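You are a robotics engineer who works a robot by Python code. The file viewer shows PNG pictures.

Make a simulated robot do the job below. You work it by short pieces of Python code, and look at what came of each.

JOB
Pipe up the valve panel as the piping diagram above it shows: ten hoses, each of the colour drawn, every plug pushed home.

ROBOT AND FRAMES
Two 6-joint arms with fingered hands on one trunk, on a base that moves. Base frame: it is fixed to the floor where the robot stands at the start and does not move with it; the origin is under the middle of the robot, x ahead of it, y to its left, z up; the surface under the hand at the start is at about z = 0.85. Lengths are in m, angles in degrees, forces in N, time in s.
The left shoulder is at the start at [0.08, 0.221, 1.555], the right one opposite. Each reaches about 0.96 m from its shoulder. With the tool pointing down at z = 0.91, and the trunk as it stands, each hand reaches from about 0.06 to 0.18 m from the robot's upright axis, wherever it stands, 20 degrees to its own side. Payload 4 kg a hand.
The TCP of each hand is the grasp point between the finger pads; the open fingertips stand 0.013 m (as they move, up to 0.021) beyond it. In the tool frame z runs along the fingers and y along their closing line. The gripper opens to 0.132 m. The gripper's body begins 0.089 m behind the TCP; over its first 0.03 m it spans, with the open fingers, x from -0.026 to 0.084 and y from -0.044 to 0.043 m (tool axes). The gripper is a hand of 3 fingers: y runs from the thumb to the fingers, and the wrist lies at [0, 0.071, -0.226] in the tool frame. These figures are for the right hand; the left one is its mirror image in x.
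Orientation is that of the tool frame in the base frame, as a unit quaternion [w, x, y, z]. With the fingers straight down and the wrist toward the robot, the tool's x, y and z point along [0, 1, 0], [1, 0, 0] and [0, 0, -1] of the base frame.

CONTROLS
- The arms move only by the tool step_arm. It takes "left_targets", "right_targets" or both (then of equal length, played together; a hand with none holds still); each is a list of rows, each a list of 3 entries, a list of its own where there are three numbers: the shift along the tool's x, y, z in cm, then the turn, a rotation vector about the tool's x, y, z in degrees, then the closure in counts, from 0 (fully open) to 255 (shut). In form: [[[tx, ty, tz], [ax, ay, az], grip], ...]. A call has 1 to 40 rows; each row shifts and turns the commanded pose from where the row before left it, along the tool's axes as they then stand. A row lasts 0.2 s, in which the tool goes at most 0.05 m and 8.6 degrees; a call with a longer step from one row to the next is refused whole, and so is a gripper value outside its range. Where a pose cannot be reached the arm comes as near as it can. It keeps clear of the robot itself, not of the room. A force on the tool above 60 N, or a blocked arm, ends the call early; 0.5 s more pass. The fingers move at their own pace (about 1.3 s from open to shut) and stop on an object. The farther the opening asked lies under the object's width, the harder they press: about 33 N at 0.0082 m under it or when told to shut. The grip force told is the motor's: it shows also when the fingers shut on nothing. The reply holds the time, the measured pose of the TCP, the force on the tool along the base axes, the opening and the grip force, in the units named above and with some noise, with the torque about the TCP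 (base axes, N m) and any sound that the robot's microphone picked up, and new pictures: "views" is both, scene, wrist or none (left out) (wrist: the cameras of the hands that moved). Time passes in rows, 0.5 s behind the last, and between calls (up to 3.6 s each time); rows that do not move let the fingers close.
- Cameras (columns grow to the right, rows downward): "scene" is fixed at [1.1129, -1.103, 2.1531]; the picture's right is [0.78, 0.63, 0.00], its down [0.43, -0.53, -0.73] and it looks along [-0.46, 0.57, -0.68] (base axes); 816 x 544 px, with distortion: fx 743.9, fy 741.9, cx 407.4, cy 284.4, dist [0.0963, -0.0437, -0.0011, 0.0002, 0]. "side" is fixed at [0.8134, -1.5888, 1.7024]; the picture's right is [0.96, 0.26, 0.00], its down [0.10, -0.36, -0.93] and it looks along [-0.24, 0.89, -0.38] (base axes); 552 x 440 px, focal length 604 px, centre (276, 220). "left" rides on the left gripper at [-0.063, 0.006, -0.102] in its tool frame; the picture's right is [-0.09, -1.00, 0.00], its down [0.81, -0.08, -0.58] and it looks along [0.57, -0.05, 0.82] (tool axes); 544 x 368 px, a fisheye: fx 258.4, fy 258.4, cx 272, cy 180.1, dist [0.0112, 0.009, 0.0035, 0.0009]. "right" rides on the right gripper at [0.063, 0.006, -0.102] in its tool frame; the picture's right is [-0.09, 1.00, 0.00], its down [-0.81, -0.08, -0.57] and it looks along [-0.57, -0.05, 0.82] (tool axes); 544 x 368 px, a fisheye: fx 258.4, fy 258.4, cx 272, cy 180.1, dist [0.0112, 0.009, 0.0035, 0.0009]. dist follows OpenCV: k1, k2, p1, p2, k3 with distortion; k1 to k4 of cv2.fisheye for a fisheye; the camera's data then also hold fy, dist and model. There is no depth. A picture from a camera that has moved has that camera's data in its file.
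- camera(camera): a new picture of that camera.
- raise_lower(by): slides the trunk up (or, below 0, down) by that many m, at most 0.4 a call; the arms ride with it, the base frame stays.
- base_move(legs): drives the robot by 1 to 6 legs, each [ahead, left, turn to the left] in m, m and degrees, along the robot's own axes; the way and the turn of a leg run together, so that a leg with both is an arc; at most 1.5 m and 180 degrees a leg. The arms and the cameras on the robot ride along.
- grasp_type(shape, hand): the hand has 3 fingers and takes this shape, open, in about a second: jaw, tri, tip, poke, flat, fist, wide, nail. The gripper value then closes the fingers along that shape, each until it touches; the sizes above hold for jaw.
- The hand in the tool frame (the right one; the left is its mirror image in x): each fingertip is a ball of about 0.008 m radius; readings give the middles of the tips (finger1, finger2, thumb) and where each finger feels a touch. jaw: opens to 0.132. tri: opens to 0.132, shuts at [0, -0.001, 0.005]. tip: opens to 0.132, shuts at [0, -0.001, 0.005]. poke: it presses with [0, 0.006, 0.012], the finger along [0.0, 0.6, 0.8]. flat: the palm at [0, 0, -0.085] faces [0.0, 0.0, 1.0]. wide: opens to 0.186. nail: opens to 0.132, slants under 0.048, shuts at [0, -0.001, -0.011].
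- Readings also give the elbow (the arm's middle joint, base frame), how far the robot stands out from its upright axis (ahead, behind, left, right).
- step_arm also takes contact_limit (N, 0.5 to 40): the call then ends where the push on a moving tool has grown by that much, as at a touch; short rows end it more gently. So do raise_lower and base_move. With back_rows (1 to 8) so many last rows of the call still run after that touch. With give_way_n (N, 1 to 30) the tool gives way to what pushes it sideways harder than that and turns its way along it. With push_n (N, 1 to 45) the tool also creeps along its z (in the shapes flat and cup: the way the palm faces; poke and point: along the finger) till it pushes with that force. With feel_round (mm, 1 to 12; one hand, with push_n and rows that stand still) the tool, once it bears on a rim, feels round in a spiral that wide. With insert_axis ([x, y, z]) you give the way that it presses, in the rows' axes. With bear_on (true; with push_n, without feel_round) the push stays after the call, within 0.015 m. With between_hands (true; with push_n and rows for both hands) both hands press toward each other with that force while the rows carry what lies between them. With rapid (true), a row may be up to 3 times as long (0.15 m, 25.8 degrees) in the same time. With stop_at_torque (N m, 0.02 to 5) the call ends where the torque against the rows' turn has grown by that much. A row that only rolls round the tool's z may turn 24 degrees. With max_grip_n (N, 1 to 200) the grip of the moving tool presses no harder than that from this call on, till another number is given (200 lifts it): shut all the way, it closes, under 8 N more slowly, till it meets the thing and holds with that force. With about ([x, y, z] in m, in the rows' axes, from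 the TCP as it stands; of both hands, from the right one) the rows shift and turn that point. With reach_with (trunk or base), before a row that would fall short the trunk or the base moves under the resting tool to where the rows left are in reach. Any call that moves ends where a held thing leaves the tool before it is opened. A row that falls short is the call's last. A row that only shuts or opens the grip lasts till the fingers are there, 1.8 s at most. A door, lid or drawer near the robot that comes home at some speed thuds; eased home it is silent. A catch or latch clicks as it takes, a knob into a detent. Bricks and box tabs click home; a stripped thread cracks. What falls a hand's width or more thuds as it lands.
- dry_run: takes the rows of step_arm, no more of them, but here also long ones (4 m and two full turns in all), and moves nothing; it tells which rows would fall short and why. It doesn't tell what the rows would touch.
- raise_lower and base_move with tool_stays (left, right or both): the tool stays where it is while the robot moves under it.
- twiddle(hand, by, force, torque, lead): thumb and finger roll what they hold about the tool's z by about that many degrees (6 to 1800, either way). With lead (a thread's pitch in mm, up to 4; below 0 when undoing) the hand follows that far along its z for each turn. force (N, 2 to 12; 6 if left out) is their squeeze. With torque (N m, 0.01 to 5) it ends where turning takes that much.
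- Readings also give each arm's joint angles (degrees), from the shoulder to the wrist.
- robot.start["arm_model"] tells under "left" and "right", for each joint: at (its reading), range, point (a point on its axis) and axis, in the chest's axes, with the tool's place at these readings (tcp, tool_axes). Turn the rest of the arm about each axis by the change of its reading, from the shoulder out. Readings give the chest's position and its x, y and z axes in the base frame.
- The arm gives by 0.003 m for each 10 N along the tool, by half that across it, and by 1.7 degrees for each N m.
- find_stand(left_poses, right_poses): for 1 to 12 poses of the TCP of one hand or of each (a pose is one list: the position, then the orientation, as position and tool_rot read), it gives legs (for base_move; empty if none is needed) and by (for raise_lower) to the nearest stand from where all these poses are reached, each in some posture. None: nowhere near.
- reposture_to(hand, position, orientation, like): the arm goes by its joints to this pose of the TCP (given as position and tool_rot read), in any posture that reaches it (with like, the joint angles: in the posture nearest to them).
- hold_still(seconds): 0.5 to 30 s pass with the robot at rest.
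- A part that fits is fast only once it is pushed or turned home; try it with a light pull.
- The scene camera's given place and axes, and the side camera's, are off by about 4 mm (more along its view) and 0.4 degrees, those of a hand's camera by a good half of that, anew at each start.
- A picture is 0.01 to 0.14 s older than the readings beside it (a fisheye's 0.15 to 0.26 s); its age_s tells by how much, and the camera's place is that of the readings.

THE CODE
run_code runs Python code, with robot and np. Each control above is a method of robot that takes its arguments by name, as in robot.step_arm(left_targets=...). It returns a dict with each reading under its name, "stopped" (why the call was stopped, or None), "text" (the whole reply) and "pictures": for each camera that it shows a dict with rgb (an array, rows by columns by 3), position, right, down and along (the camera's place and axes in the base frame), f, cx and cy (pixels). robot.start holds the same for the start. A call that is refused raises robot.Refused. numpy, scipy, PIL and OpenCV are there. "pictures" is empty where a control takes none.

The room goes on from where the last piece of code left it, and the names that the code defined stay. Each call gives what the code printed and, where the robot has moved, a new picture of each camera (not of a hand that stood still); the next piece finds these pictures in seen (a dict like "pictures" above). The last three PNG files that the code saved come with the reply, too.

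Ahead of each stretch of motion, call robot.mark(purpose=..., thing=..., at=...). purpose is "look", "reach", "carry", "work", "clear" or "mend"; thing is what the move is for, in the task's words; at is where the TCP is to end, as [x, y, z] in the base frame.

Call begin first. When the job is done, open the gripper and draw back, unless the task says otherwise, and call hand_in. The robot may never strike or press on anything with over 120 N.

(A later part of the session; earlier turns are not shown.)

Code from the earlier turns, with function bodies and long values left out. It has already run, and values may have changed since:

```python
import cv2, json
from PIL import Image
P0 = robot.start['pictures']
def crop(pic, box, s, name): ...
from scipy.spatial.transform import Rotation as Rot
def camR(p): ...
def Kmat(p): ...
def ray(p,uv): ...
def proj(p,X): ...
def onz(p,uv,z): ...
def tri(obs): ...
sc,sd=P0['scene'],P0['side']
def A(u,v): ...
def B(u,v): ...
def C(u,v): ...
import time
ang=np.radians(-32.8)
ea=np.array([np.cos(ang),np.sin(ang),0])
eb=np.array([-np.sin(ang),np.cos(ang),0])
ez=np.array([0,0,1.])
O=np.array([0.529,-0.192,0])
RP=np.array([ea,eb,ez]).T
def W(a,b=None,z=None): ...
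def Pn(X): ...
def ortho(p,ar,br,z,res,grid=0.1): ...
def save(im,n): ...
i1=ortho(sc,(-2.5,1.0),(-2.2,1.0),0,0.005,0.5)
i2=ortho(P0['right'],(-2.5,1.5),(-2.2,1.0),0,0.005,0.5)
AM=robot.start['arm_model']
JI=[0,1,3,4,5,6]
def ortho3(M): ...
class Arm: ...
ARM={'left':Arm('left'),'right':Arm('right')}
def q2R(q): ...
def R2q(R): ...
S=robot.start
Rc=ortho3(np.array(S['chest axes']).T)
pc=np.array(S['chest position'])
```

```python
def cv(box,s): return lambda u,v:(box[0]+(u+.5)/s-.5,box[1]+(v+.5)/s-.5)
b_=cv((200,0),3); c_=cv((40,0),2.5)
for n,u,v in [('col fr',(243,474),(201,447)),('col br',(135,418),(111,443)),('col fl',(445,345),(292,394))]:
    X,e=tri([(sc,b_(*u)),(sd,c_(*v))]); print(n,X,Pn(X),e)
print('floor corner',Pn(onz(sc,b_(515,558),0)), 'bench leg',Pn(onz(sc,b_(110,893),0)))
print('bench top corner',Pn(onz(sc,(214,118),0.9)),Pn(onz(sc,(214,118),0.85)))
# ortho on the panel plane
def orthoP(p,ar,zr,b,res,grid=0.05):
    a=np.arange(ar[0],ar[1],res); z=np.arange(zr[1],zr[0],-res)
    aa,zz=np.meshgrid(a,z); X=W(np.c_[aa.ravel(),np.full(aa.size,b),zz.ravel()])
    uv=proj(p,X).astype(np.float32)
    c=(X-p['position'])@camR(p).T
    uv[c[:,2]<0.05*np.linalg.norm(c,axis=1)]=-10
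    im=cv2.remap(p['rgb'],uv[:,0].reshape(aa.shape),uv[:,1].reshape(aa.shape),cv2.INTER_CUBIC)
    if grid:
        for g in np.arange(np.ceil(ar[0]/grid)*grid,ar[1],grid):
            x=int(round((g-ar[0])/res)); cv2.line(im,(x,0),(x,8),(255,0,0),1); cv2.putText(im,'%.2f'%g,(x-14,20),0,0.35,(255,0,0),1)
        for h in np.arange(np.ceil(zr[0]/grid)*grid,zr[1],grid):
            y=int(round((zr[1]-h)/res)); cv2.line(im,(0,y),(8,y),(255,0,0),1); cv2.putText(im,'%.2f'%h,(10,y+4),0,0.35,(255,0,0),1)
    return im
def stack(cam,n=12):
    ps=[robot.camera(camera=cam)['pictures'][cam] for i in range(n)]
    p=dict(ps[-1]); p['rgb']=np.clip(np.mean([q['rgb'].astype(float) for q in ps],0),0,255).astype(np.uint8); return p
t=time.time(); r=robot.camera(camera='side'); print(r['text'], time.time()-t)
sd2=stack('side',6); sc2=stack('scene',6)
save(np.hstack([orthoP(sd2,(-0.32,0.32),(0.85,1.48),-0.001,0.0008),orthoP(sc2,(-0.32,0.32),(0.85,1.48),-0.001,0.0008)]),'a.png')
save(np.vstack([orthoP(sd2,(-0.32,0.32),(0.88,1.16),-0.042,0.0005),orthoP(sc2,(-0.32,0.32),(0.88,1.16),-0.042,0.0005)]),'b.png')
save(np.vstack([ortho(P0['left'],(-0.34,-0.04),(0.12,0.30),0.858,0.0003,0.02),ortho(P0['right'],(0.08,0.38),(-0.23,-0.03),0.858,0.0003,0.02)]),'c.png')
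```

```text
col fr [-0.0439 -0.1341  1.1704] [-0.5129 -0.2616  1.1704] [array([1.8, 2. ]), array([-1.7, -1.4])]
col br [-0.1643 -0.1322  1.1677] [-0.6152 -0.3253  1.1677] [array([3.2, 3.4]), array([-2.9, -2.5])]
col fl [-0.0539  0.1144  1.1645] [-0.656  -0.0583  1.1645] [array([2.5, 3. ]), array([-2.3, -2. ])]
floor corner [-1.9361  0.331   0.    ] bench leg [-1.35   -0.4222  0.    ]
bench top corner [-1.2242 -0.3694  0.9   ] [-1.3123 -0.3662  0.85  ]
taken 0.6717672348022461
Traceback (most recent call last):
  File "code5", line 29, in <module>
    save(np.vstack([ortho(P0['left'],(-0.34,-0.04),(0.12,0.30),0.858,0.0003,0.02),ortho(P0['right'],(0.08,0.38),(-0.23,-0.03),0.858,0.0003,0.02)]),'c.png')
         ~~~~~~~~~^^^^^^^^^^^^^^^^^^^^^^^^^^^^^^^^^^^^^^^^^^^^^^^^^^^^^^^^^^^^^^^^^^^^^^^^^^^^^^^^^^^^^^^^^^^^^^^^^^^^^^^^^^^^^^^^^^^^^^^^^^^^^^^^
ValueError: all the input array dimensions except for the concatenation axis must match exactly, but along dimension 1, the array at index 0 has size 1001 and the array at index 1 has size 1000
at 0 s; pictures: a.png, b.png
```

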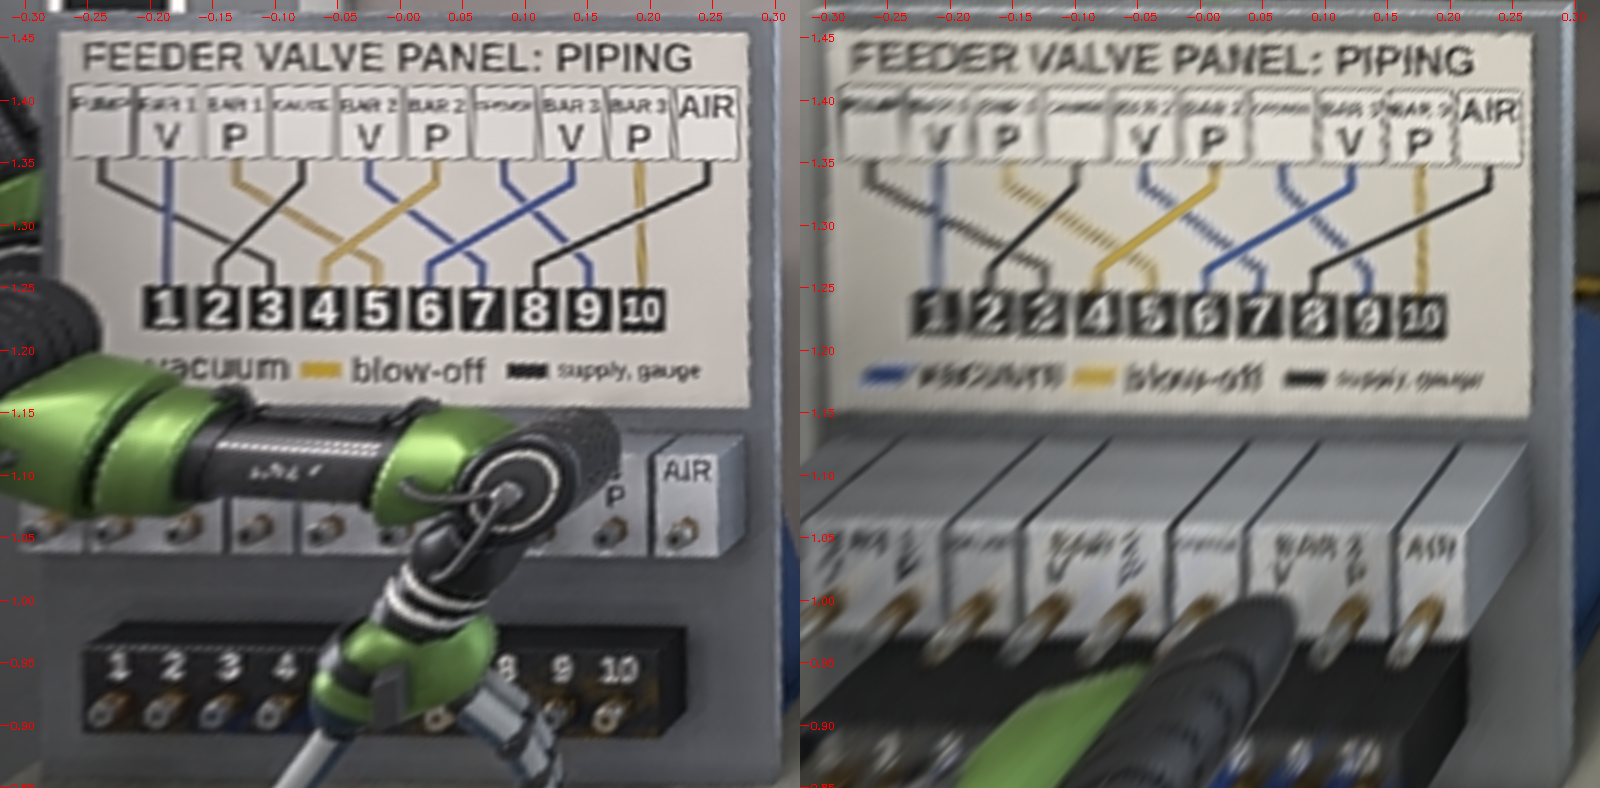

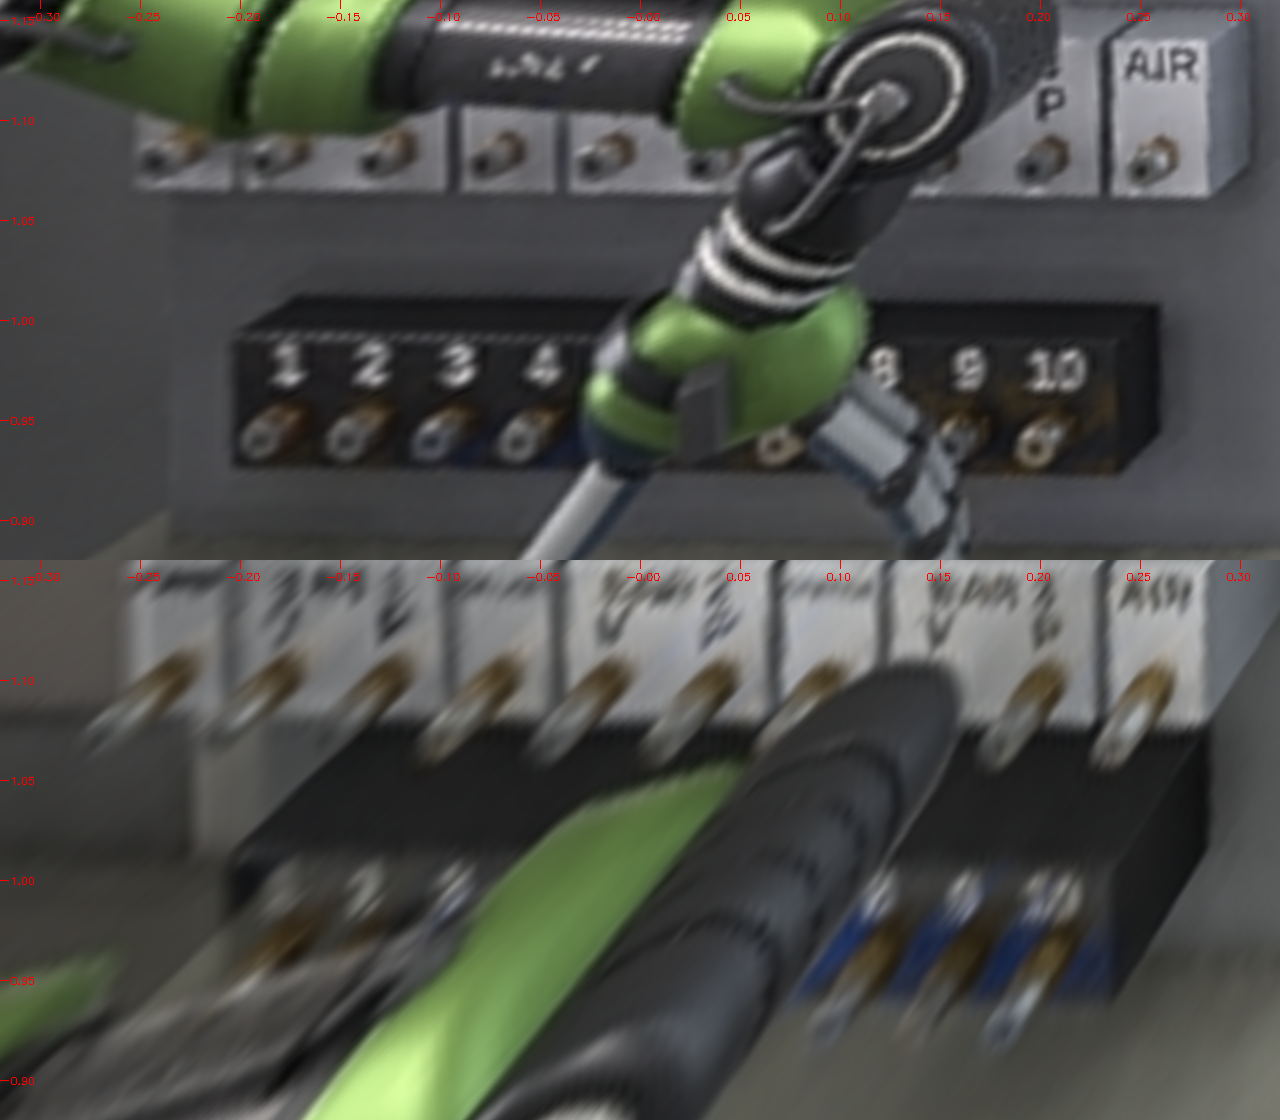

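```python
def vst(ims):
    w=max(i.shape[1] for i in ims); return np.vstack([np.pad(i,((0,2),(0,w-i.shape[1]),(0,0))) for i in ims])
def hst(ims):
    w=max(i.shape[0] for i in ims); return np.hstack([np.pad(i,((0,w-i.shape[0]),(0,2),(0,0))) for i in ims])
L0=stack('left',4); R0=stack('right',4)
save(vst([ortho(L0,(-0.34,-0.04),(0.14,0.30),0.858,0.00025,0.02),ortho(R0,(0.08,0.38),(-0.23,-0.03),0.858,0.00025,0.02)]),'c.png')
crop(R0,(430,0,520,60),10,'a.png')
for p in (P0['left'],L0,P0['right'],R0): print(p['position'],p['along'])
r=robot.camera(camera='left'); print(r.keys())
```

```text
[0.5451 0.0385 1.1236] [ 0.3511  0.4706 -0.8095]
[0.5451 0.0385 1.1236] [ 0.3511  0.4706 -0.8095]
[ 0.5742 -0.3359  1.0443] [-0.054  -0.5715 -0.8188]
[ 0.5742 -0.3359  1.0443] [-0.054  -0.5715 -0.8188]
dict_keys(['stopped', 'text', 'taken', 'pictures'])
at 0 s; pictures: c.png, a.png
```

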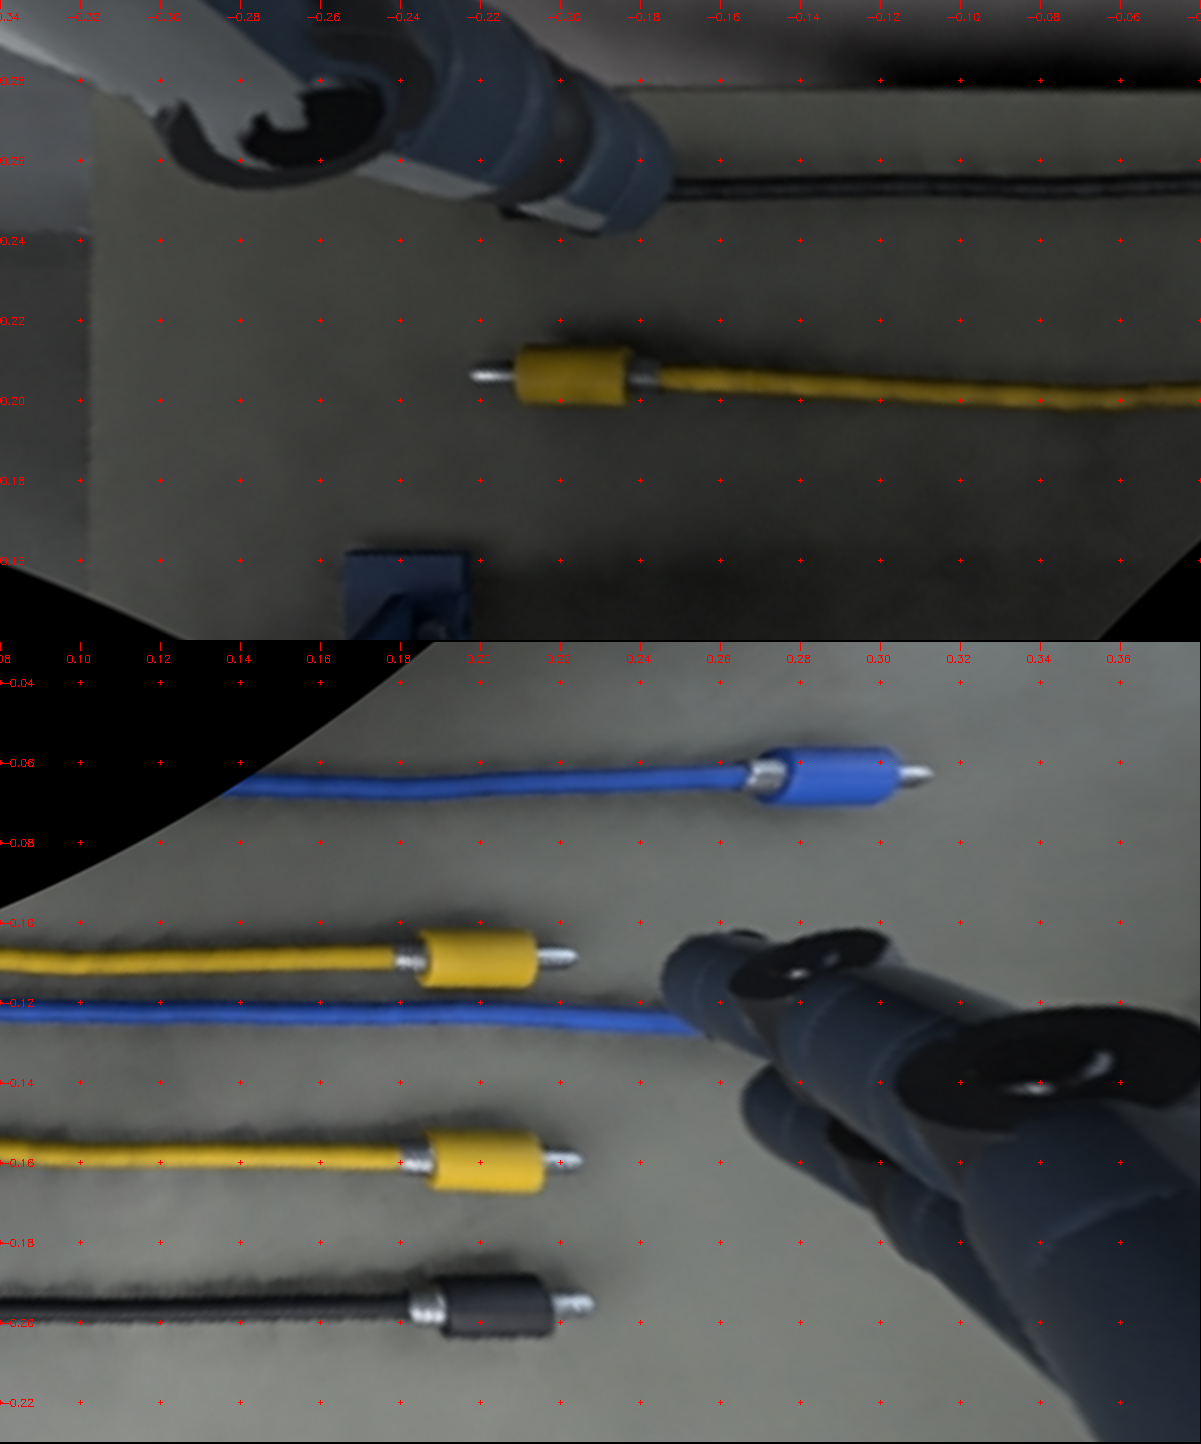

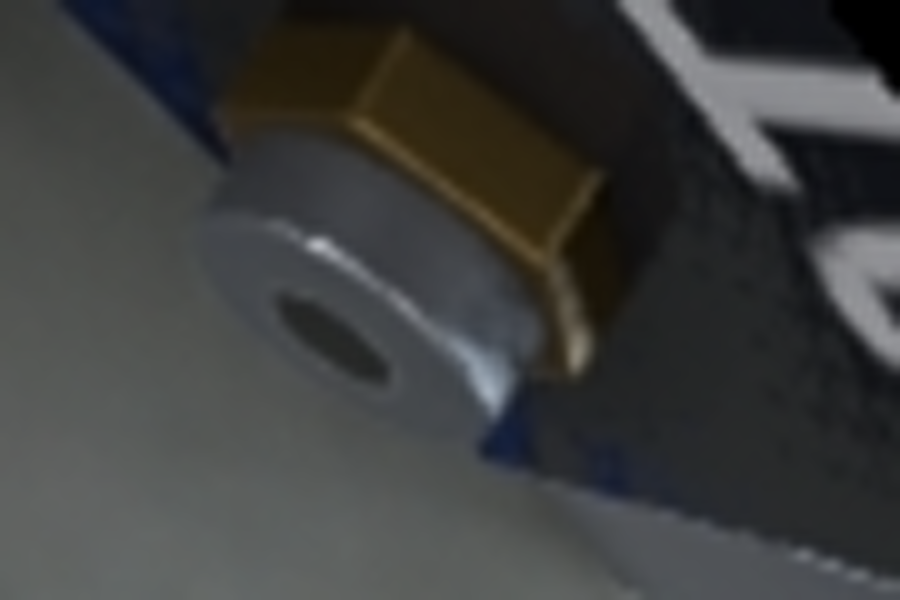

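```python
from scipy.spatial.transform import Slerp
from scipy.interpolate import CubicSpline
LAST=robot.start; LOG=[]
GR={'left':0,'right':0}
def upd(r):
    global LAST
    LAST=r; LOG.append({k:v for k,v in r.items() if k!='pictures'}); return r
def pose(h,r=None):
    r=r or LAST
    return Pn(r[h+'_position']), RP.T@q2R(r[h+'_tool_rot'])
def joints(h,r=None): return np.array((r or LAST)[h+'_joint angles'])[JI]
def chest(r=None):
    r=r or LAST
    return Pn(r['chest position']), RP.T@ortho3(np.array(r['chest axes']).T)
def stand(a,b,hd,z=1.555): return np.array([a,b,z]),Rot.from_euler('z',hd,degrees=True).as_matrix()
def rv(ax,deg): ax=np.array(ax,float); return Rot.from_rotvec(ax/np.linalg.norm(ax)*np.radians(deg)).as_matrix()
def gR(h,yaw,tilt=0,roll=0,flip=False):
    # plug tip direction yaw (deg from +a, panel frame); tilt: hand leans back over the hose; roll about the plug axis
    d=np.array([np.cos(np.radians(yaw)),np.sin(np.radians(yaw)),0]); t=np.radians(tilt)
    z=-ez*np.cos(t)+d*np.sin(t); f=d*np.cos(t)+ez*np.sin(t)
    x=f*(1 if (h=='left')!=flip else -1)
    return rv(d,roll)@np.array([x,np.cross(z,x),z]).T
BOX={'wall':([-3,0.33,0],[3,1,3]),'table':([-0.32,-0.42,0.80],[1.2,0.28,0.85]),'panel':([-0.29,-0.002,0.85],[0.30,0.012,1.475]),
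 'topblk':([-0.27,-0.033,1.055],[0.276,0,1.137]),'topports':([-0.255,-0.045,1.068],[0.258,0,1.088]),
 'botblk':([-0.215,-0.033,0.913],[0.228,0,0.985]),'botports':([-0.2,-0.045,0.926],[0.204,0,0.946]),
 'braceL1':([-0.255,0,0.85],[-0.222,0.165,0.90]),'braceL2':([-0.245,0,0.85],[-0.232,0.11,1.02]),'braceL3':([-0.245,0,0.85],[-0.232,0.06,1.15]),
 'card':([0.35,0.06,0.85],[0.85,0.25,1.2]),'dial':([0.385,-0.33,0.85],[0.8,0.06,0.95]),'weight':([0.345,-0.40,0.85],[0.41,-0.335,0.885]),
 'bench':([-2,-2.0,0],[-1.25,-0.36,1.1])}
BLO=np.array([v[0] for v in BOX.values()]);BHI=np.array([v[1] for v in BOX.values()]);BN=list(BOX)
def spheres(h,q,ch,gap=0.04):
    t,R,ps,axs=ARM[h].fk(q,True); pc,Rc=ch
    t=Rc@t+pc;R=Rc@R;ps=ps@Rc.T+pc;axs=axs@Rc.T
    S=[];N=[]
    def add(p,r,n): S.append(np.r_[p,r]);N.append(n)
    for s in(-1,1):
        add(ps[1]+s*0.03*axs[1],0.085,'shoulder');add(ps[2]+s*0.025*axs[2],0.07,'elbow');add(ps[4]+s*0.02*axs[4],0.05,'wrist')
    for u in np.linspace(.2,.85,6): add(ps[1]+(ps[2]-ps[1])*u,0.06,'upper')
    add(ps[3],0.058,'fore')
    for u in np.linspace(.2,.8,5): add(ps[3]+(ps[4]-ps[3])*u,0.045,'fore')
    sx=1 if h=='right' else -1
    def T(x,y,z): return t+R@np.array([sx*x,y,z])
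    add(T(0,0.045,-0.195),0.04,'flange');add(T(0,0.026,-0.172),0.037,'flange');add(T(0,0.008,-0.15),0.036,'flange')
    for y in(-0.018,0.018):
        for z in(-0.11,-0.125): add(T(0,y,z),0.03,'hand')
    for z in(-0.1,-0.115): add(T(0.068,0.006,z),0.018,'cam')
    for x,s in((0.012,1),(-0.012,1),(0,-1)):
        y0=s*(gap/2+0.008)
        for u in(0.25,0.5,0.75): add(T(x,y0+(s*0.035-y0)*u,0.005-0.095*u),0.012,'finger')
        add(T(x,y0,0.005),0.008,'tip')
    return np.array(S),N
def clear(h,q,ch,gap=0.04,skip=()):
    S,N=spheres(h,q,ch,gap)
    d=np.linalg.norm(np.maximum(0,np.maximum(BLO[None]-S[:,None,:3],S[:,None,:3]-BHI[None])),axis=2)-S[:,3:4]
    for i,n in enumerate(N):
        for j,b in enumerate(BN):
            if (n in('tip','finger') and b=='table') or (n,b) in skip or b in skip: d[i,j]=9
    i,j=np.unravel_index(d.argmin(),d.shape); return d[i,j],N[i],BN[j]
def ikP(h,p,R,q,ch,lim=False):
    pc,Rc=ch; return ARM[h].ik(Rc.T@(p-pc),Rc.T@R,q,lim=lim)
def solsP(h,p,R,ch):
    pc,Rc=ch; return ARM[h].sols(Rc.T@(np.array(p)-pc),Rc.T@R)
def ang(R1,R2): return np.degrees(np.linalg.norm(Rot.from_matrix(R1.T@R2).as_rotvec()))
def path(wps,vs=0.04,vr=8.0,ease=True,smooth=0.35,n=None):
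    # wps: (p,R,grip); blended polyline sampled into rows
    P=np.array([w[0] for w in wps],float);G=np.array([w[2] for w in wps],float)
    L=np.array([max(np.linalg.norm(P[i+1]-P[i])/vs,ang(wps[i][1],wps[i+1][1])/vr,1e-3) for i in range(len(wps)-1)])
    s=np.r_[0,np.cumsum(L)]; M=int(s[-1]*10)+2; u=np.linspace(0,s[-1],M)
    p=np.array([np.interp(u,s,P[:,k]) for k in range(3)]).T; g=np.interp(u,s,G)
    q=Slerp(s,Rot.from_matrix([w[1] for w in wps]))(np.clip(u,0,s[-1])).as_quat()
    for i in range(1,M):
        if q[i]@q[i-1]<0: q[i]*=-1
    if len(wps)>2 and smooth:
        k=int(min(15,smooth*10*L.min()*2)); 
        if k>=1:
            def sm(X):
                Xp=np.vstack([2*X[0]-X[k:0:-1],X,2*X[-1]-X[-2:-k-2:-1]]); w=np.hanning(2*k+3)[1:-1];w/=w.sum()
                return np.array([np.convolve(Xp[:,j],w,'valid') for j in range(X.shape[1])]).T
            p=sm(p);q=sm(q)
    if n is None: n=int(np.ceil(s[-1]))+(2 if ease else 0)
    v=np.ones(n)
    if ease and n>=4: v[0]=0.35;v[1]=0.75;v[-1]=0.3;v[-2]=0.7
    elif ease and n==3: v=np.array([.7,1,.6])
    tt=np.cumsum(v)/v.sum()*s[-1]
    f=lambda X,t:np.array([np.interp(t,u,X[:,k]) for k in range(X.shape[1])])
    return [(f(p,t),Rot.from_quat(f(q,t)).as_matrix(),float(np.interp(t,u,g))) for t in tt]
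def torows(p0,R0,ps):
    out=[]
    for p,R,g in ps:
        out.append([[float(x) for x in R0.T@(p-p0)*100],[float(x) for x in np.degrees(Rot.from_matrix(R0.T@R).as_rotvec())],int(round(g))]);p0,R0=p,R
    return out
def gapof(g): return 0.132*(1-g/255)
def check(h,ps,q=None,ch=None,verbose=True,skip=()):
    q=joints(h) if q is None else np.array(q,float); ch=ch or chest()
    Q=[];C=[];E=[];q0=q
    for p,R,g in ps:
        q,e=ikP(h,p,R,q,ch);Q.append(q);E.append(e);C.append(clear(h,q,ch,max(gapof(g),0.014),skip))
    Q=np.array(Q);m=np.array([ARM[h].margin(x) for x in Q]);i=int(np.argmin([c[0] for c in C]))
    st=np.abs(np.diff(np.vstack([q0,Q]),axis=0)).max()
    if verbose:
        print(h,'n',len(ps),'ikerr %.4f'%max(E),'margin %.1f@%d'%(m.min(),m.argmin()),np.round(Q[m.argmin()]),'maxstep %.0f'%st,'clear %.3f %s-%s@%d'%(C[i]+(i,)),'end',np.round(Q[-1]))
    return dict(Q=Q,err=max(E),margin=m.min(),clear=C[i][0],C=C,step=st,m=m)
def cur(h): p,R=pose(h); return (p,R,GR[h])
def show(r,hs=('left','right')):
    for h in hs:
        p,R=pose(h,r)
        print(h,'p',p,'F',np.array(r[h+'_contact_force'])@RP,'M',np.array(r[h+'_moment'])@RP,'gap',r[h+'_finger_gap'],'gf',r[h+'_grasp_force'],'q',joints(h,r))
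    ex={k:v for k,v in r.items() if k not in robot.start or k=='stopped'}
    print('t',r['clock'],'chest',chest(r)[0],ex)
def run(h,ps,views='none',start=None,**kw):
    p0,R0=start or pose(h); rows=torows(p0,R0,ps)
    for i in range(0,len(rows),40):
        r=upd(robot.step_arm(**{h+'_targets':rows[i:i+40]},views=views if i+40>=len(rows) else 'none',**kw))
        if r['stopped']: break
    GR[h]=rows[-1][2]
    return r
def mark(purpose,thing,p): robot.mark(purpose=purpose,thing=thing,at=[float(x) for x in W(p)])
def A3(*x): return np.array(x,float)
Rg=gR('left',180,0,0,flip=True)
c=cur('left')
mid=Slerp([0,1],Rot.from_matrix([c[1],Rg]))(0.4).as_matrix()
ps=path([c,(A3(-0.15,0.215,1.0),mid,110),(A3(-0.197,0.2065,0.915),Rg,180)])
k=check('left',ps); print([(round(x[0],3),x[1],x[2]) for x in k['C']]); print(np.round(k['Q']))
print(clear('left',joints('left'),chest(),0.132))
print(robot.dry_run(left_targets=torows(c[0],c[1],ps))['text'])
k=check('left',path([ps[-1],(A3(-0.197,0.2065,0.864),Rg,180)]),q=k['Q'][-1])
```

```text
left n 18 ikerr 0.0000 margin -4.7@5 [ -18.   12.   91.  -10. -120.  -25.] maxstep 7 clear -0.008 wrist-wall@0 end [-28.   4.  85. -40. -87. -93.]
[(np.float64(-0.008), 'wrist', 'wall'), (np.float64(-0.002), 'wrist', 'wall'), (np.float64(0.008), 'wrist', 'wall'), (np.float64(0.018), 'wrist', 'wall'), (np.float64(0.029), 'wrist', 'wall'), (np.float64(0.041), 'wrist', 'wall'), (np.float64(0.053), 'wrist', 'wall'), (np.float64(0.062), 'wrist', 'wall'), (np.float64(0.059), 'cam', 'braceL2'), (np.float64(0.054), 'cam', 'braceL2'), (np.float64(0.052), 'cam', 'braceL2'), (np.float64(0.052), 'cam', 'braceL2'), (np.float64(0.052), 'fore', 'braceL3'), (np.float64(0.045), 'fore', 'braceL3'), (np.float64(0.036), 'tip', 'braceL1'), (np.float64(0.023), 'tip', 'braceL1'),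 (np.float64(0.016), 'tip', 'braceL1'), (np.float64(0.014), 'tip', 'braceL1')]
[[ -13.   16.   89.    8. -116.   11.]
 [ -13.   15.   89.    6. -117.    5.]
 [ -14.   14.   90.    2. -118.   -2.]
 [ -16.   14.   90.   -2. -119.  -10.]
 [ -17.   13.   91.   -6. -120.  -17.]
 [ -18.   12.   91.  -10. -120.  -25.]
 [ -20.   12.   92.  -14. -119.  -32.]
 [ -21.   11.   91.  -17. -118.  -39.]
 [ -21.   11.   90.  -21. -115.  -46.]
 [ -22.   10.   90.  -24. -113.  -53.]
 [ -23.    9.   89.  -27. -109.  -60.]
 [ -24.    9.   88.  -30. -106.  -66.]
 [ -25.    8.   87.  -33. -103.  -72.]
 [ -26.    7.   87.  -35.  -99.  -77.]
 [ -27.    6.   86.  -37.  -95.  -83.]
 [ -28.    5.   85.  -38.  -91.  -88.]
 [ -28.    4.   85.  -40.  -88.  -91.]
 [ -28.    4.   85.  -40.  -87.  -93.]]
(np.float64(-0.009605361655921976), 'wrist', 'wall')
left hand would fall short: row 2, 3, 4, 5, 6 (row 2: joint 5 at its end (1 is at the shoulder); short by 0.009 m and 6.0 degrees; another posture of the arm reaches the last pose; with reach_with the robot looks for a place from which the rows are in reach)
left fingertips at the last pose, as now bent (base frame): [[0.424, 0.032, 0.911], [0.444, 0.019, 0.911], [0.515, 0.151, 0.912]]
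left n 4 ikerr 0.0000 margin 29.6@0 [-28.   4.  83. -40. -85. -92.] maxstep 4 clear 0.006 finger-braceL1@3 end [-28.   6.  74. -41. -80. -87.]
at 0 s; pictures: scene, side
```

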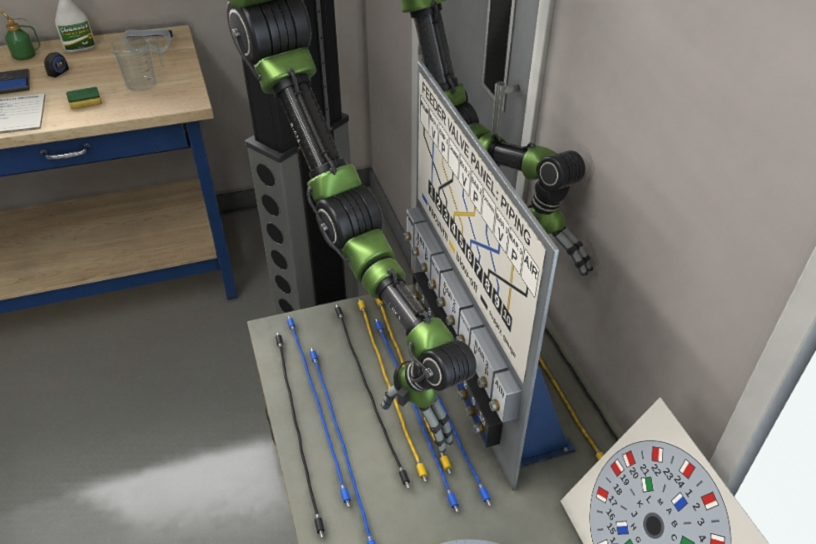

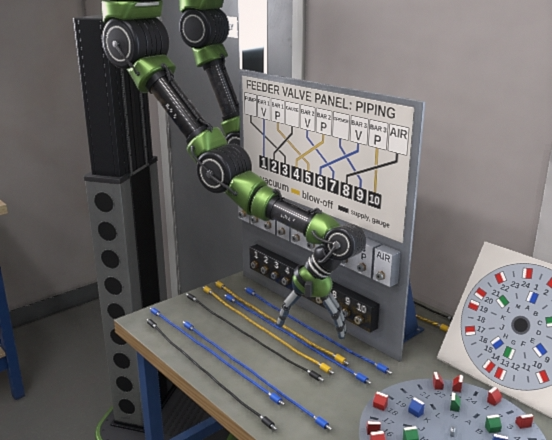

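```python
def fkP(h,q,ch):
    t,R=ARM[h].fk(q); return ch[1]@t+ch[0],ch[1]@R
def resample(dense,vs=0.04,vr=8.0,ease=True):
    L=np.array([max(np.linalg.norm(b[0]-a[0])/vs,ang(a[1],b[1])/vr,1e-5) for a,b in zip(dense[:-1],dense[1:])]); s=np.r_[0,np.cumsum(L)]
    n=int(np.ceil(s[-1]))+(2 if ease else 0); v=np.ones(n)
    if ease and n>=4: v[0]=0.35;v[1]=0.75;v[-1]=0.3;v[-2]=0.7
    tt=np.minimum(np.cumsum(v)/v.sum()*s[-1],s[-1])
    P=np.array([d[0] for d in dense]);G=[d[2] for d in dense];SL=Slerp(s,Rot.from_matrix([d[1] for d in dense]))
    return [(np.array([np.interp(t,s,P[:,k]) for k in range(3)]),SL(t).as_matrix(),float(np.interp(t,s,G))) for t in tt]
def jpath(h,wps,q0=None,ch=None,vs=0.04,vr=8.0,qs=None):
    # through the waypoints (p,R,g) by joint interpolation; wps[0] is where the hand stands
    ch=ch or chest(); q=joints(h) if q0 is None else np.array(q0,float); Q=[]
    for i,w in enumerate(wps):
        if i>0:
            if qs and qs[i] is not None: q=np.array(qs[i],float)
            else:
                for p,R,g in path([wps[i-1],w],ease=False): q,e=ikP(h,p,R,q,ch)
        q,e=ikP(h,w[0],w[1],q,ch); assert e<1e-3,(i,e); Q.append(q)
    Q=np.array(Q); L=[max(np.linalg.norm(b[0]-a[0])/vs,ang(a[1],b[1])/vr,1e-3) for a,b in zip(wps[:-1],wps[1:])]; s=np.r_[0,np.cumsum(L)]
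    from scipy.interpolate import PchipInterpolator
    f=PchipInterpolator(s,Q) if len(wps)>2 else (lambda t:Q[0]+(Q[1]-Q[0])*t/s[-1])
    dense=[fkP(h,f(t),ch)+(np.interp(t,s,[w[2] for w in wps]),) for t in np.linspace(0,s[-1],int(s[-1]*5)+3)]
    return resample(dense,vs,vr)
c=cur('left')
ps=jpath('left',[c,(A3(-0.197,0.2065,0.915),Rg,180)])
k=check('left',ps); print([(round(x[0],3),x[1],x[2]) for x in k['C']])
print([round(float(spheres('left',q,chest(),gapof(p[2]))[0][-12:,1].max()),3) for q,p in zip(k['Q'],ps)])
d=robot.dry_run(left_targets=torows(c[0],c[1],ps))['text']; print(d)
if 'fall short' not in d and k['C'][2][0]>0:
    mark('reach','yellow hose behind the panel',ps[-1][0])
    r=run('left',ps); show(r); print(r['text'])
```

```text
left n 18 ikerr 0.0000 margin 0.7@0 [ -13.   16.   89.    8. -114.   11.] maxstep 7 clear -0.007 wrist-wall@0 end [-28.   4.  85. -40. -87. -93.]
[(np.float64(-0.007), 'wrist', 'wall'), (np.float64(0.0), 'wrist', 'wall'), (np.float64(0.01), 'wrist', 'wall'), (np.float64(0.02), 'wrist', 'wall'), (np.float64(0.03), 'wrist', 'wall'), (np.float64(0.039), 'wrist', 'wall'), (np.float64(0.048), 'wrist', 'wall'), (np.float64(0.057), 'wrist', 'wall'), (np.float64(0.05), 'cam', 'braceL2'), (np.float64(0.043), 'cam', 'braceL2'), (np.float64(0.04), 'cam', 'braceL2'), (np.float64(0.042), 'cam', 'braceL2'), (np.float64(0.046), 'cam', 'braceL2'), (np.float64(0.044), 'wrist', 'braceL3'), (np.float64(0.036), 'wrist', 'braceL3'), (np.float64(0.024), 'tip', 'braceL1'), (np.float64(0.016), 'tip', 'braceL1'), (np.float64(0.014), 'tip', 'braceL1')]
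[0.314, 0.301, 0.284, 0.267, 0.251, 0.241, 0.24, 0.239, 0.239, 0.239, 0.239, 0.239, 0.239, 0.239, 0.239, 0.239, 0.24, 0.24]
every row is in reach
left fingertips at the last pose, as now bent (base frame): [[0.424, 0.032, 0.911], [0.444, 0.019, 0.911], [0.515, 0.151, 0.912]]
left p [-0.197   0.2052  0.9157] F [-0.0971  0.8891  0.    ] M [-0.0306 -0.0078  0.02  ] gap 0.0387 gf 0.1 q [-28.5   3.3  86.4 -39.9 -86.7 -93.1]
right p [ 0.1462 -0.1524  0.9427] F [0.1438 0.3306 0.    ] M [ 0.0174  0.0469 -0.01  ] gap 0.1321 gf 0.0 q [  17.7   37.7   39.7  -12.5 -115.5  -19.2]
t 5.0 chest [-0.5457 -0.1231  1.5549] {'stopped': None, "left joints allow a turn about the tool's z of": [70.0, -50.0]}
clock: 5.0
left_position: [0.4746, 0.0872, 0.9157]
left_tool_rot: [0.0, 0.959, -0.284, 0.0]
left_contact_force: [0.4, 0.8, 0.0]
left_moment: [-0.03, 0.01, 0.02]
left_finger_gap: 0.0387
left_grasp_force: 0.1
left_shape: jaw
left_fingertips: [[-0.0119, 0.0277, 0.0056], [0.0119, 0.0272, 0.0053], [-0.0006, -0.0284, 0.0049]]
left_joint angles: [-28.5, 3.3, 0.0, 86.4, -39.9, -86.7, -93.1]
left_elbow: [0.1303, 0.1894, 1.1815]
right_position: [0.5693, -0.3993, 0.9427]
right_tool_rot: [-0.001, 0.707, 0.707, 0.0]
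right_contact_force: [0.3, 0.2, 0.0]
right_moment: [0.04, 0.03, -0.01]
right_finger_gap: 0.1321
right_grasp_force: 0.0
right_shape: jaw
right_fingertips: [[0.0124, 0.0735, 0.0052], [-0.0122, 0.0739, 0.0043], [-0.0004, -0.0752, 0.0048]]
right_joint angles: [17.7, 37.7, 0.0, 39.7, -12.5, -115.5, -19.2]
right_elbow: [0.3273, -0.3018, 1.2822]
left joints allow a turn about the tool's z of: [70.0, -50.0]
trunk travel left (down, up): [-0.808, 0.032]
robot x, y, heading: [-0.0019, 0.0024, -0.0]
stands out: [0.703, 0.29, 0.317, 0.45]
chest position: [0.0036, 0.0001, 1.5549]
chest axes: [[1.0, 0.0, -0.0026], [0.0, 1.0, 0.0008], [0.0026, -0.0008, 1.0]]
at 5 s; pictures: scene, left, side
```

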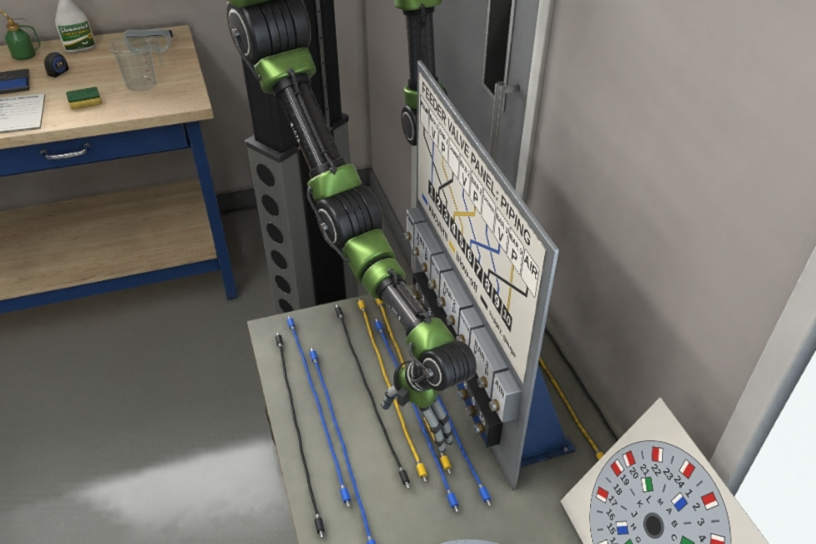

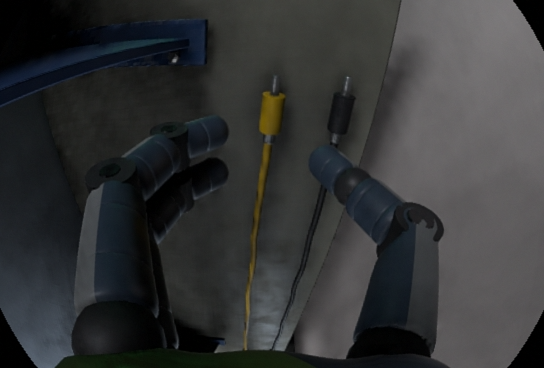

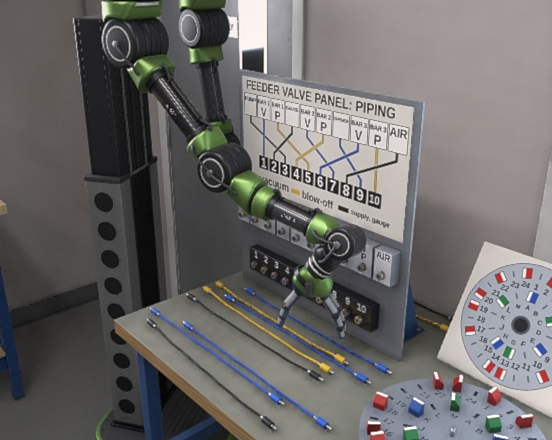

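```python
L1=stack('left',4)
crop(L1,(60,40,470,368),3.2,'a.png')
def toolcam(pic,h,r=None):
    r=r or LAST; p=np.array(r[h+'_position']);R=q2R(r[h+'_tool_rot']); c=dict(pic)
    c['position']=R.T@(pic['position']-p)
    for k in('right','down','along'): c[k]=R.T@pic[k]
    return c
tc=toolcam(L1,'left'); print(tc['position'],camR(tc)); print(toolcam(P0['left'],'left',robot.start)['position'],camR(toolcam(P0['left'],'left',robot.start)))
def onplane(c,uv,ax,val):
    d=ray(c,uv); return c['position']+d*(val-c['position'][ax])/d[ax]
print('tips',proj(tc,LAST['left_fingertips']))
print('f dip',onplane(tc,(169,129),0,-0.021),'f pip',onplane(tc,(110,173),0,-0.022),'f base',onplane(tc,(110,330),0,-0.02))
print('t dip',onplane(tc,(352,183),0,-0.009),'t pip',onplane(tc,(418,220),0,-0.01))
save(vst([ortho(L0,(-0.30,-0.10),(0.16,0.29),0.857,0.0002,0.01),ortho(L1,(-0.30,-0.10),(0.16,0.29),0.857,0.0002,0.01)]),'b.png')
```

```text
[-0.0638  0.0058 -0.1029] [[-0.0928 -0.9958  0.0021]
 [ 0.813  -0.0769 -0.5771]
 [ 0.5748 -0.0519  0.8166]]
[-0.0653  0.0054 -0.1025] [[-0.094  -0.9956  0.0016]
 [ 0.8142 -0.0779 -0.5751]
 [ 0.5728 -0.0528  0.818 ]]
tips [[215.3823 132.7639]
 [217.2664 175.2097]
 [329.1962 163.6579]]
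f dip [-0.021   0.0434 -0.0121] f pip [-0.022   0.0511 -0.0463] f base [-0.02    0.0303 -0.0899]
t dip [-0.009  -0.0309 -0.0228] t pip [-0.01   -0.0514 -0.0441]
at 5 s; pictures: a.png, b.png
```

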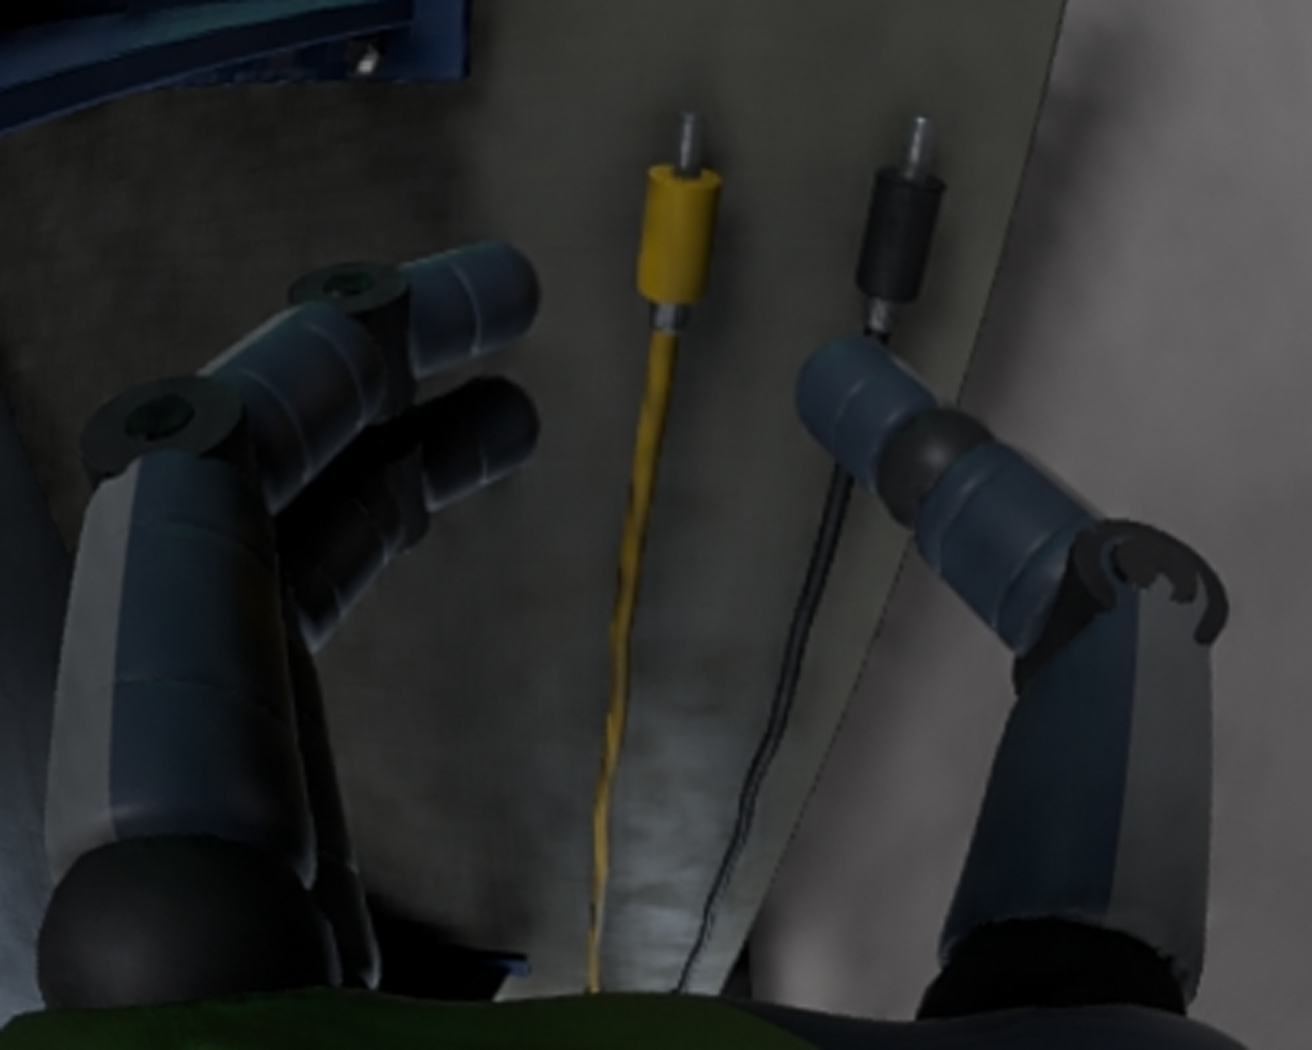

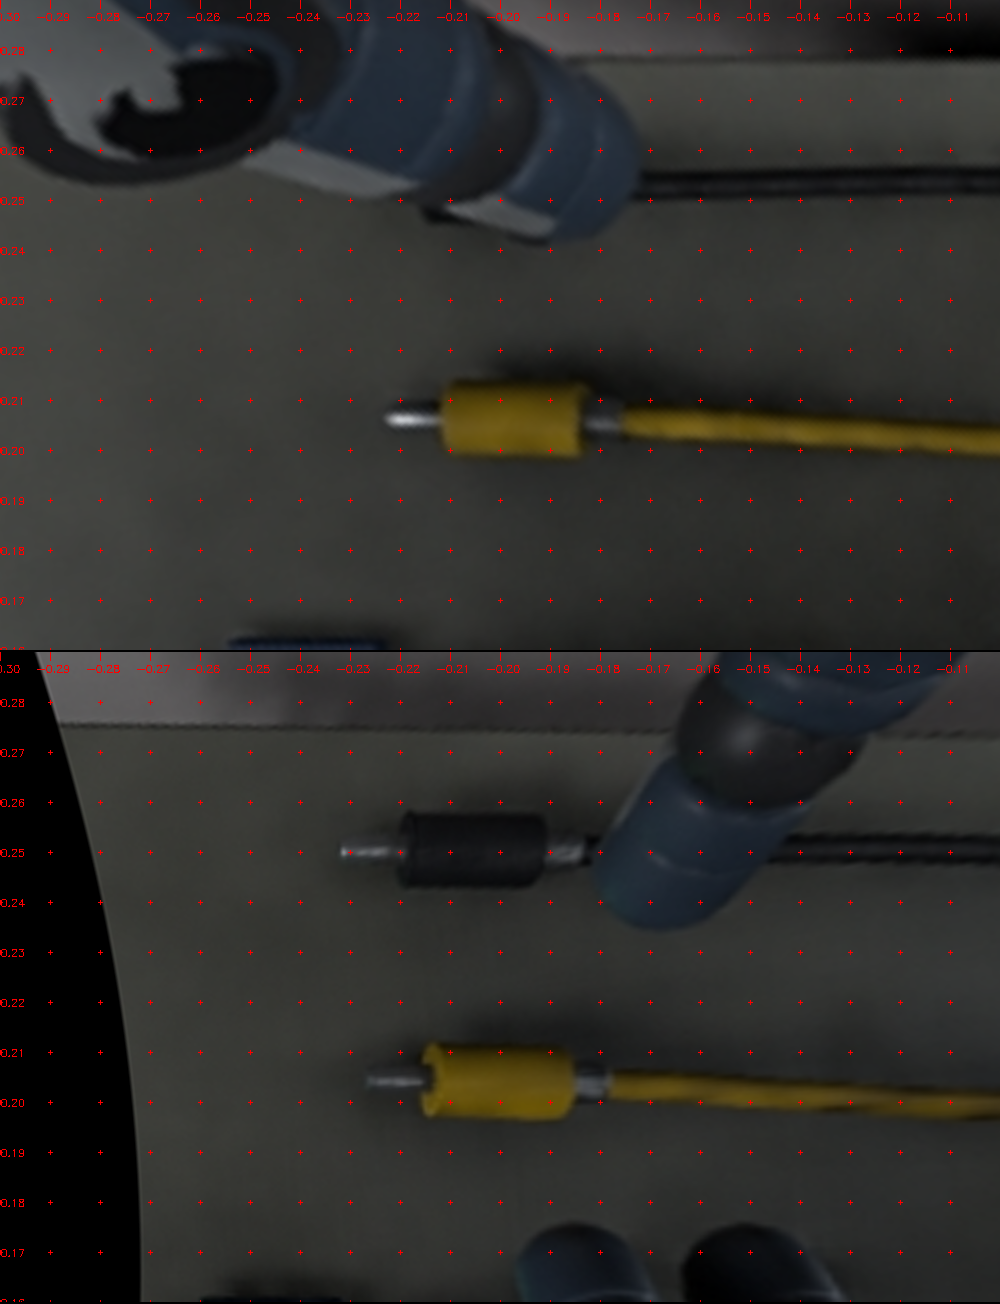

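```python
Rg=gR('left',178.5,0,0,flip=True)
mark('reach','yellow hose behind the panel',A3(-0.198,0.206,0.863))
ps=path([cur('left'),(A3(-0.198,0.206,0.872),Rg,190)],vs=0.02)
r=run('left',ps); show(r,['left'])
ps=path([cur('left'),(A3(-0.198,0.206,0.859),Rg,190)],vs=0.002,ease=False)
r=run('left',ps,contact_limit=3); show(r,['left']); print(r['text'][:600])
```

```text
left p [-0.198   0.2063  0.8725] F [-0.6855  0.5099 -0.4   ] M [ 0.003   0.0138 -0.03  ] gap 0.0352 gf 0.2 q [-28.2   4.4  77.7 -40.5 -80.3 -89.1]
t 6.7 chest [-0.5457 -0.1231  1.5549] {'stopped': None, "left joints allow a turn about the tool's z of": [70.0, -80.0]}
left p [-0.1982  0.2087  0.8628] F [-0.0299 -0.1382  0.1   ] M [-0.0331  0.0144  0.01  ] gap 0.0352 gf 0.1 q [-28.1   4.8  75.8 -40.6 -78.9 -88.7]
t 8.6 chest [-0.5451 -0.1229  1.5548] {'stopped': "stopped in row 7 (left hand): the force on the tool changed by as much as was asked; the commanded pose now lies on the row's line, as far along as the tool got", 'left_touch': [None, [0.0137, 0.0244, 0.0135], None], "left joints allow a turn about the tool's z of": [70.0, -280.0], 'stopped in row 7 (left hand)': "the force on the tool changed by as much as was asked; the commanded pose now lies on the row's line, as far along as the tool got"}
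clock: 8.6
left_position: [0.4755, 0.0908, 0.8628]
left_tool_rot: [0.001, 0.956, -0.295, -0.002]
left_contact_force: [-0.1, -0.1, 0.1]
left_moment: [-0.02, 0.03, 0.01]
left_finger_gap: 0.0352
left_grasp_force: 0.1
left_shape: jaw
left_fingertips: [[-0.0118, 0.0253, 0.0047], [0.0113, 0.0249, 0.0045], [0.0008, -0.0262, 0.0035]]
left_touch: [-, [0.0137, 0.0244, 0.0135], -]
left_joint angles: [-28.1, 4.8, 0.0, 75.8, -40.6, -78.9, -88.7]
left_elbow: [0.1416, 0.1874, 1.1851]
right_position: [0.5707, -0.4002, 0.9423]
right_tool_rot: [-0.001, 0.707, 0.707, 0.0]
right_contact_force: [0.1, -1.0, -0.9]
r
at 9 s; pictures: scene, left, side
```

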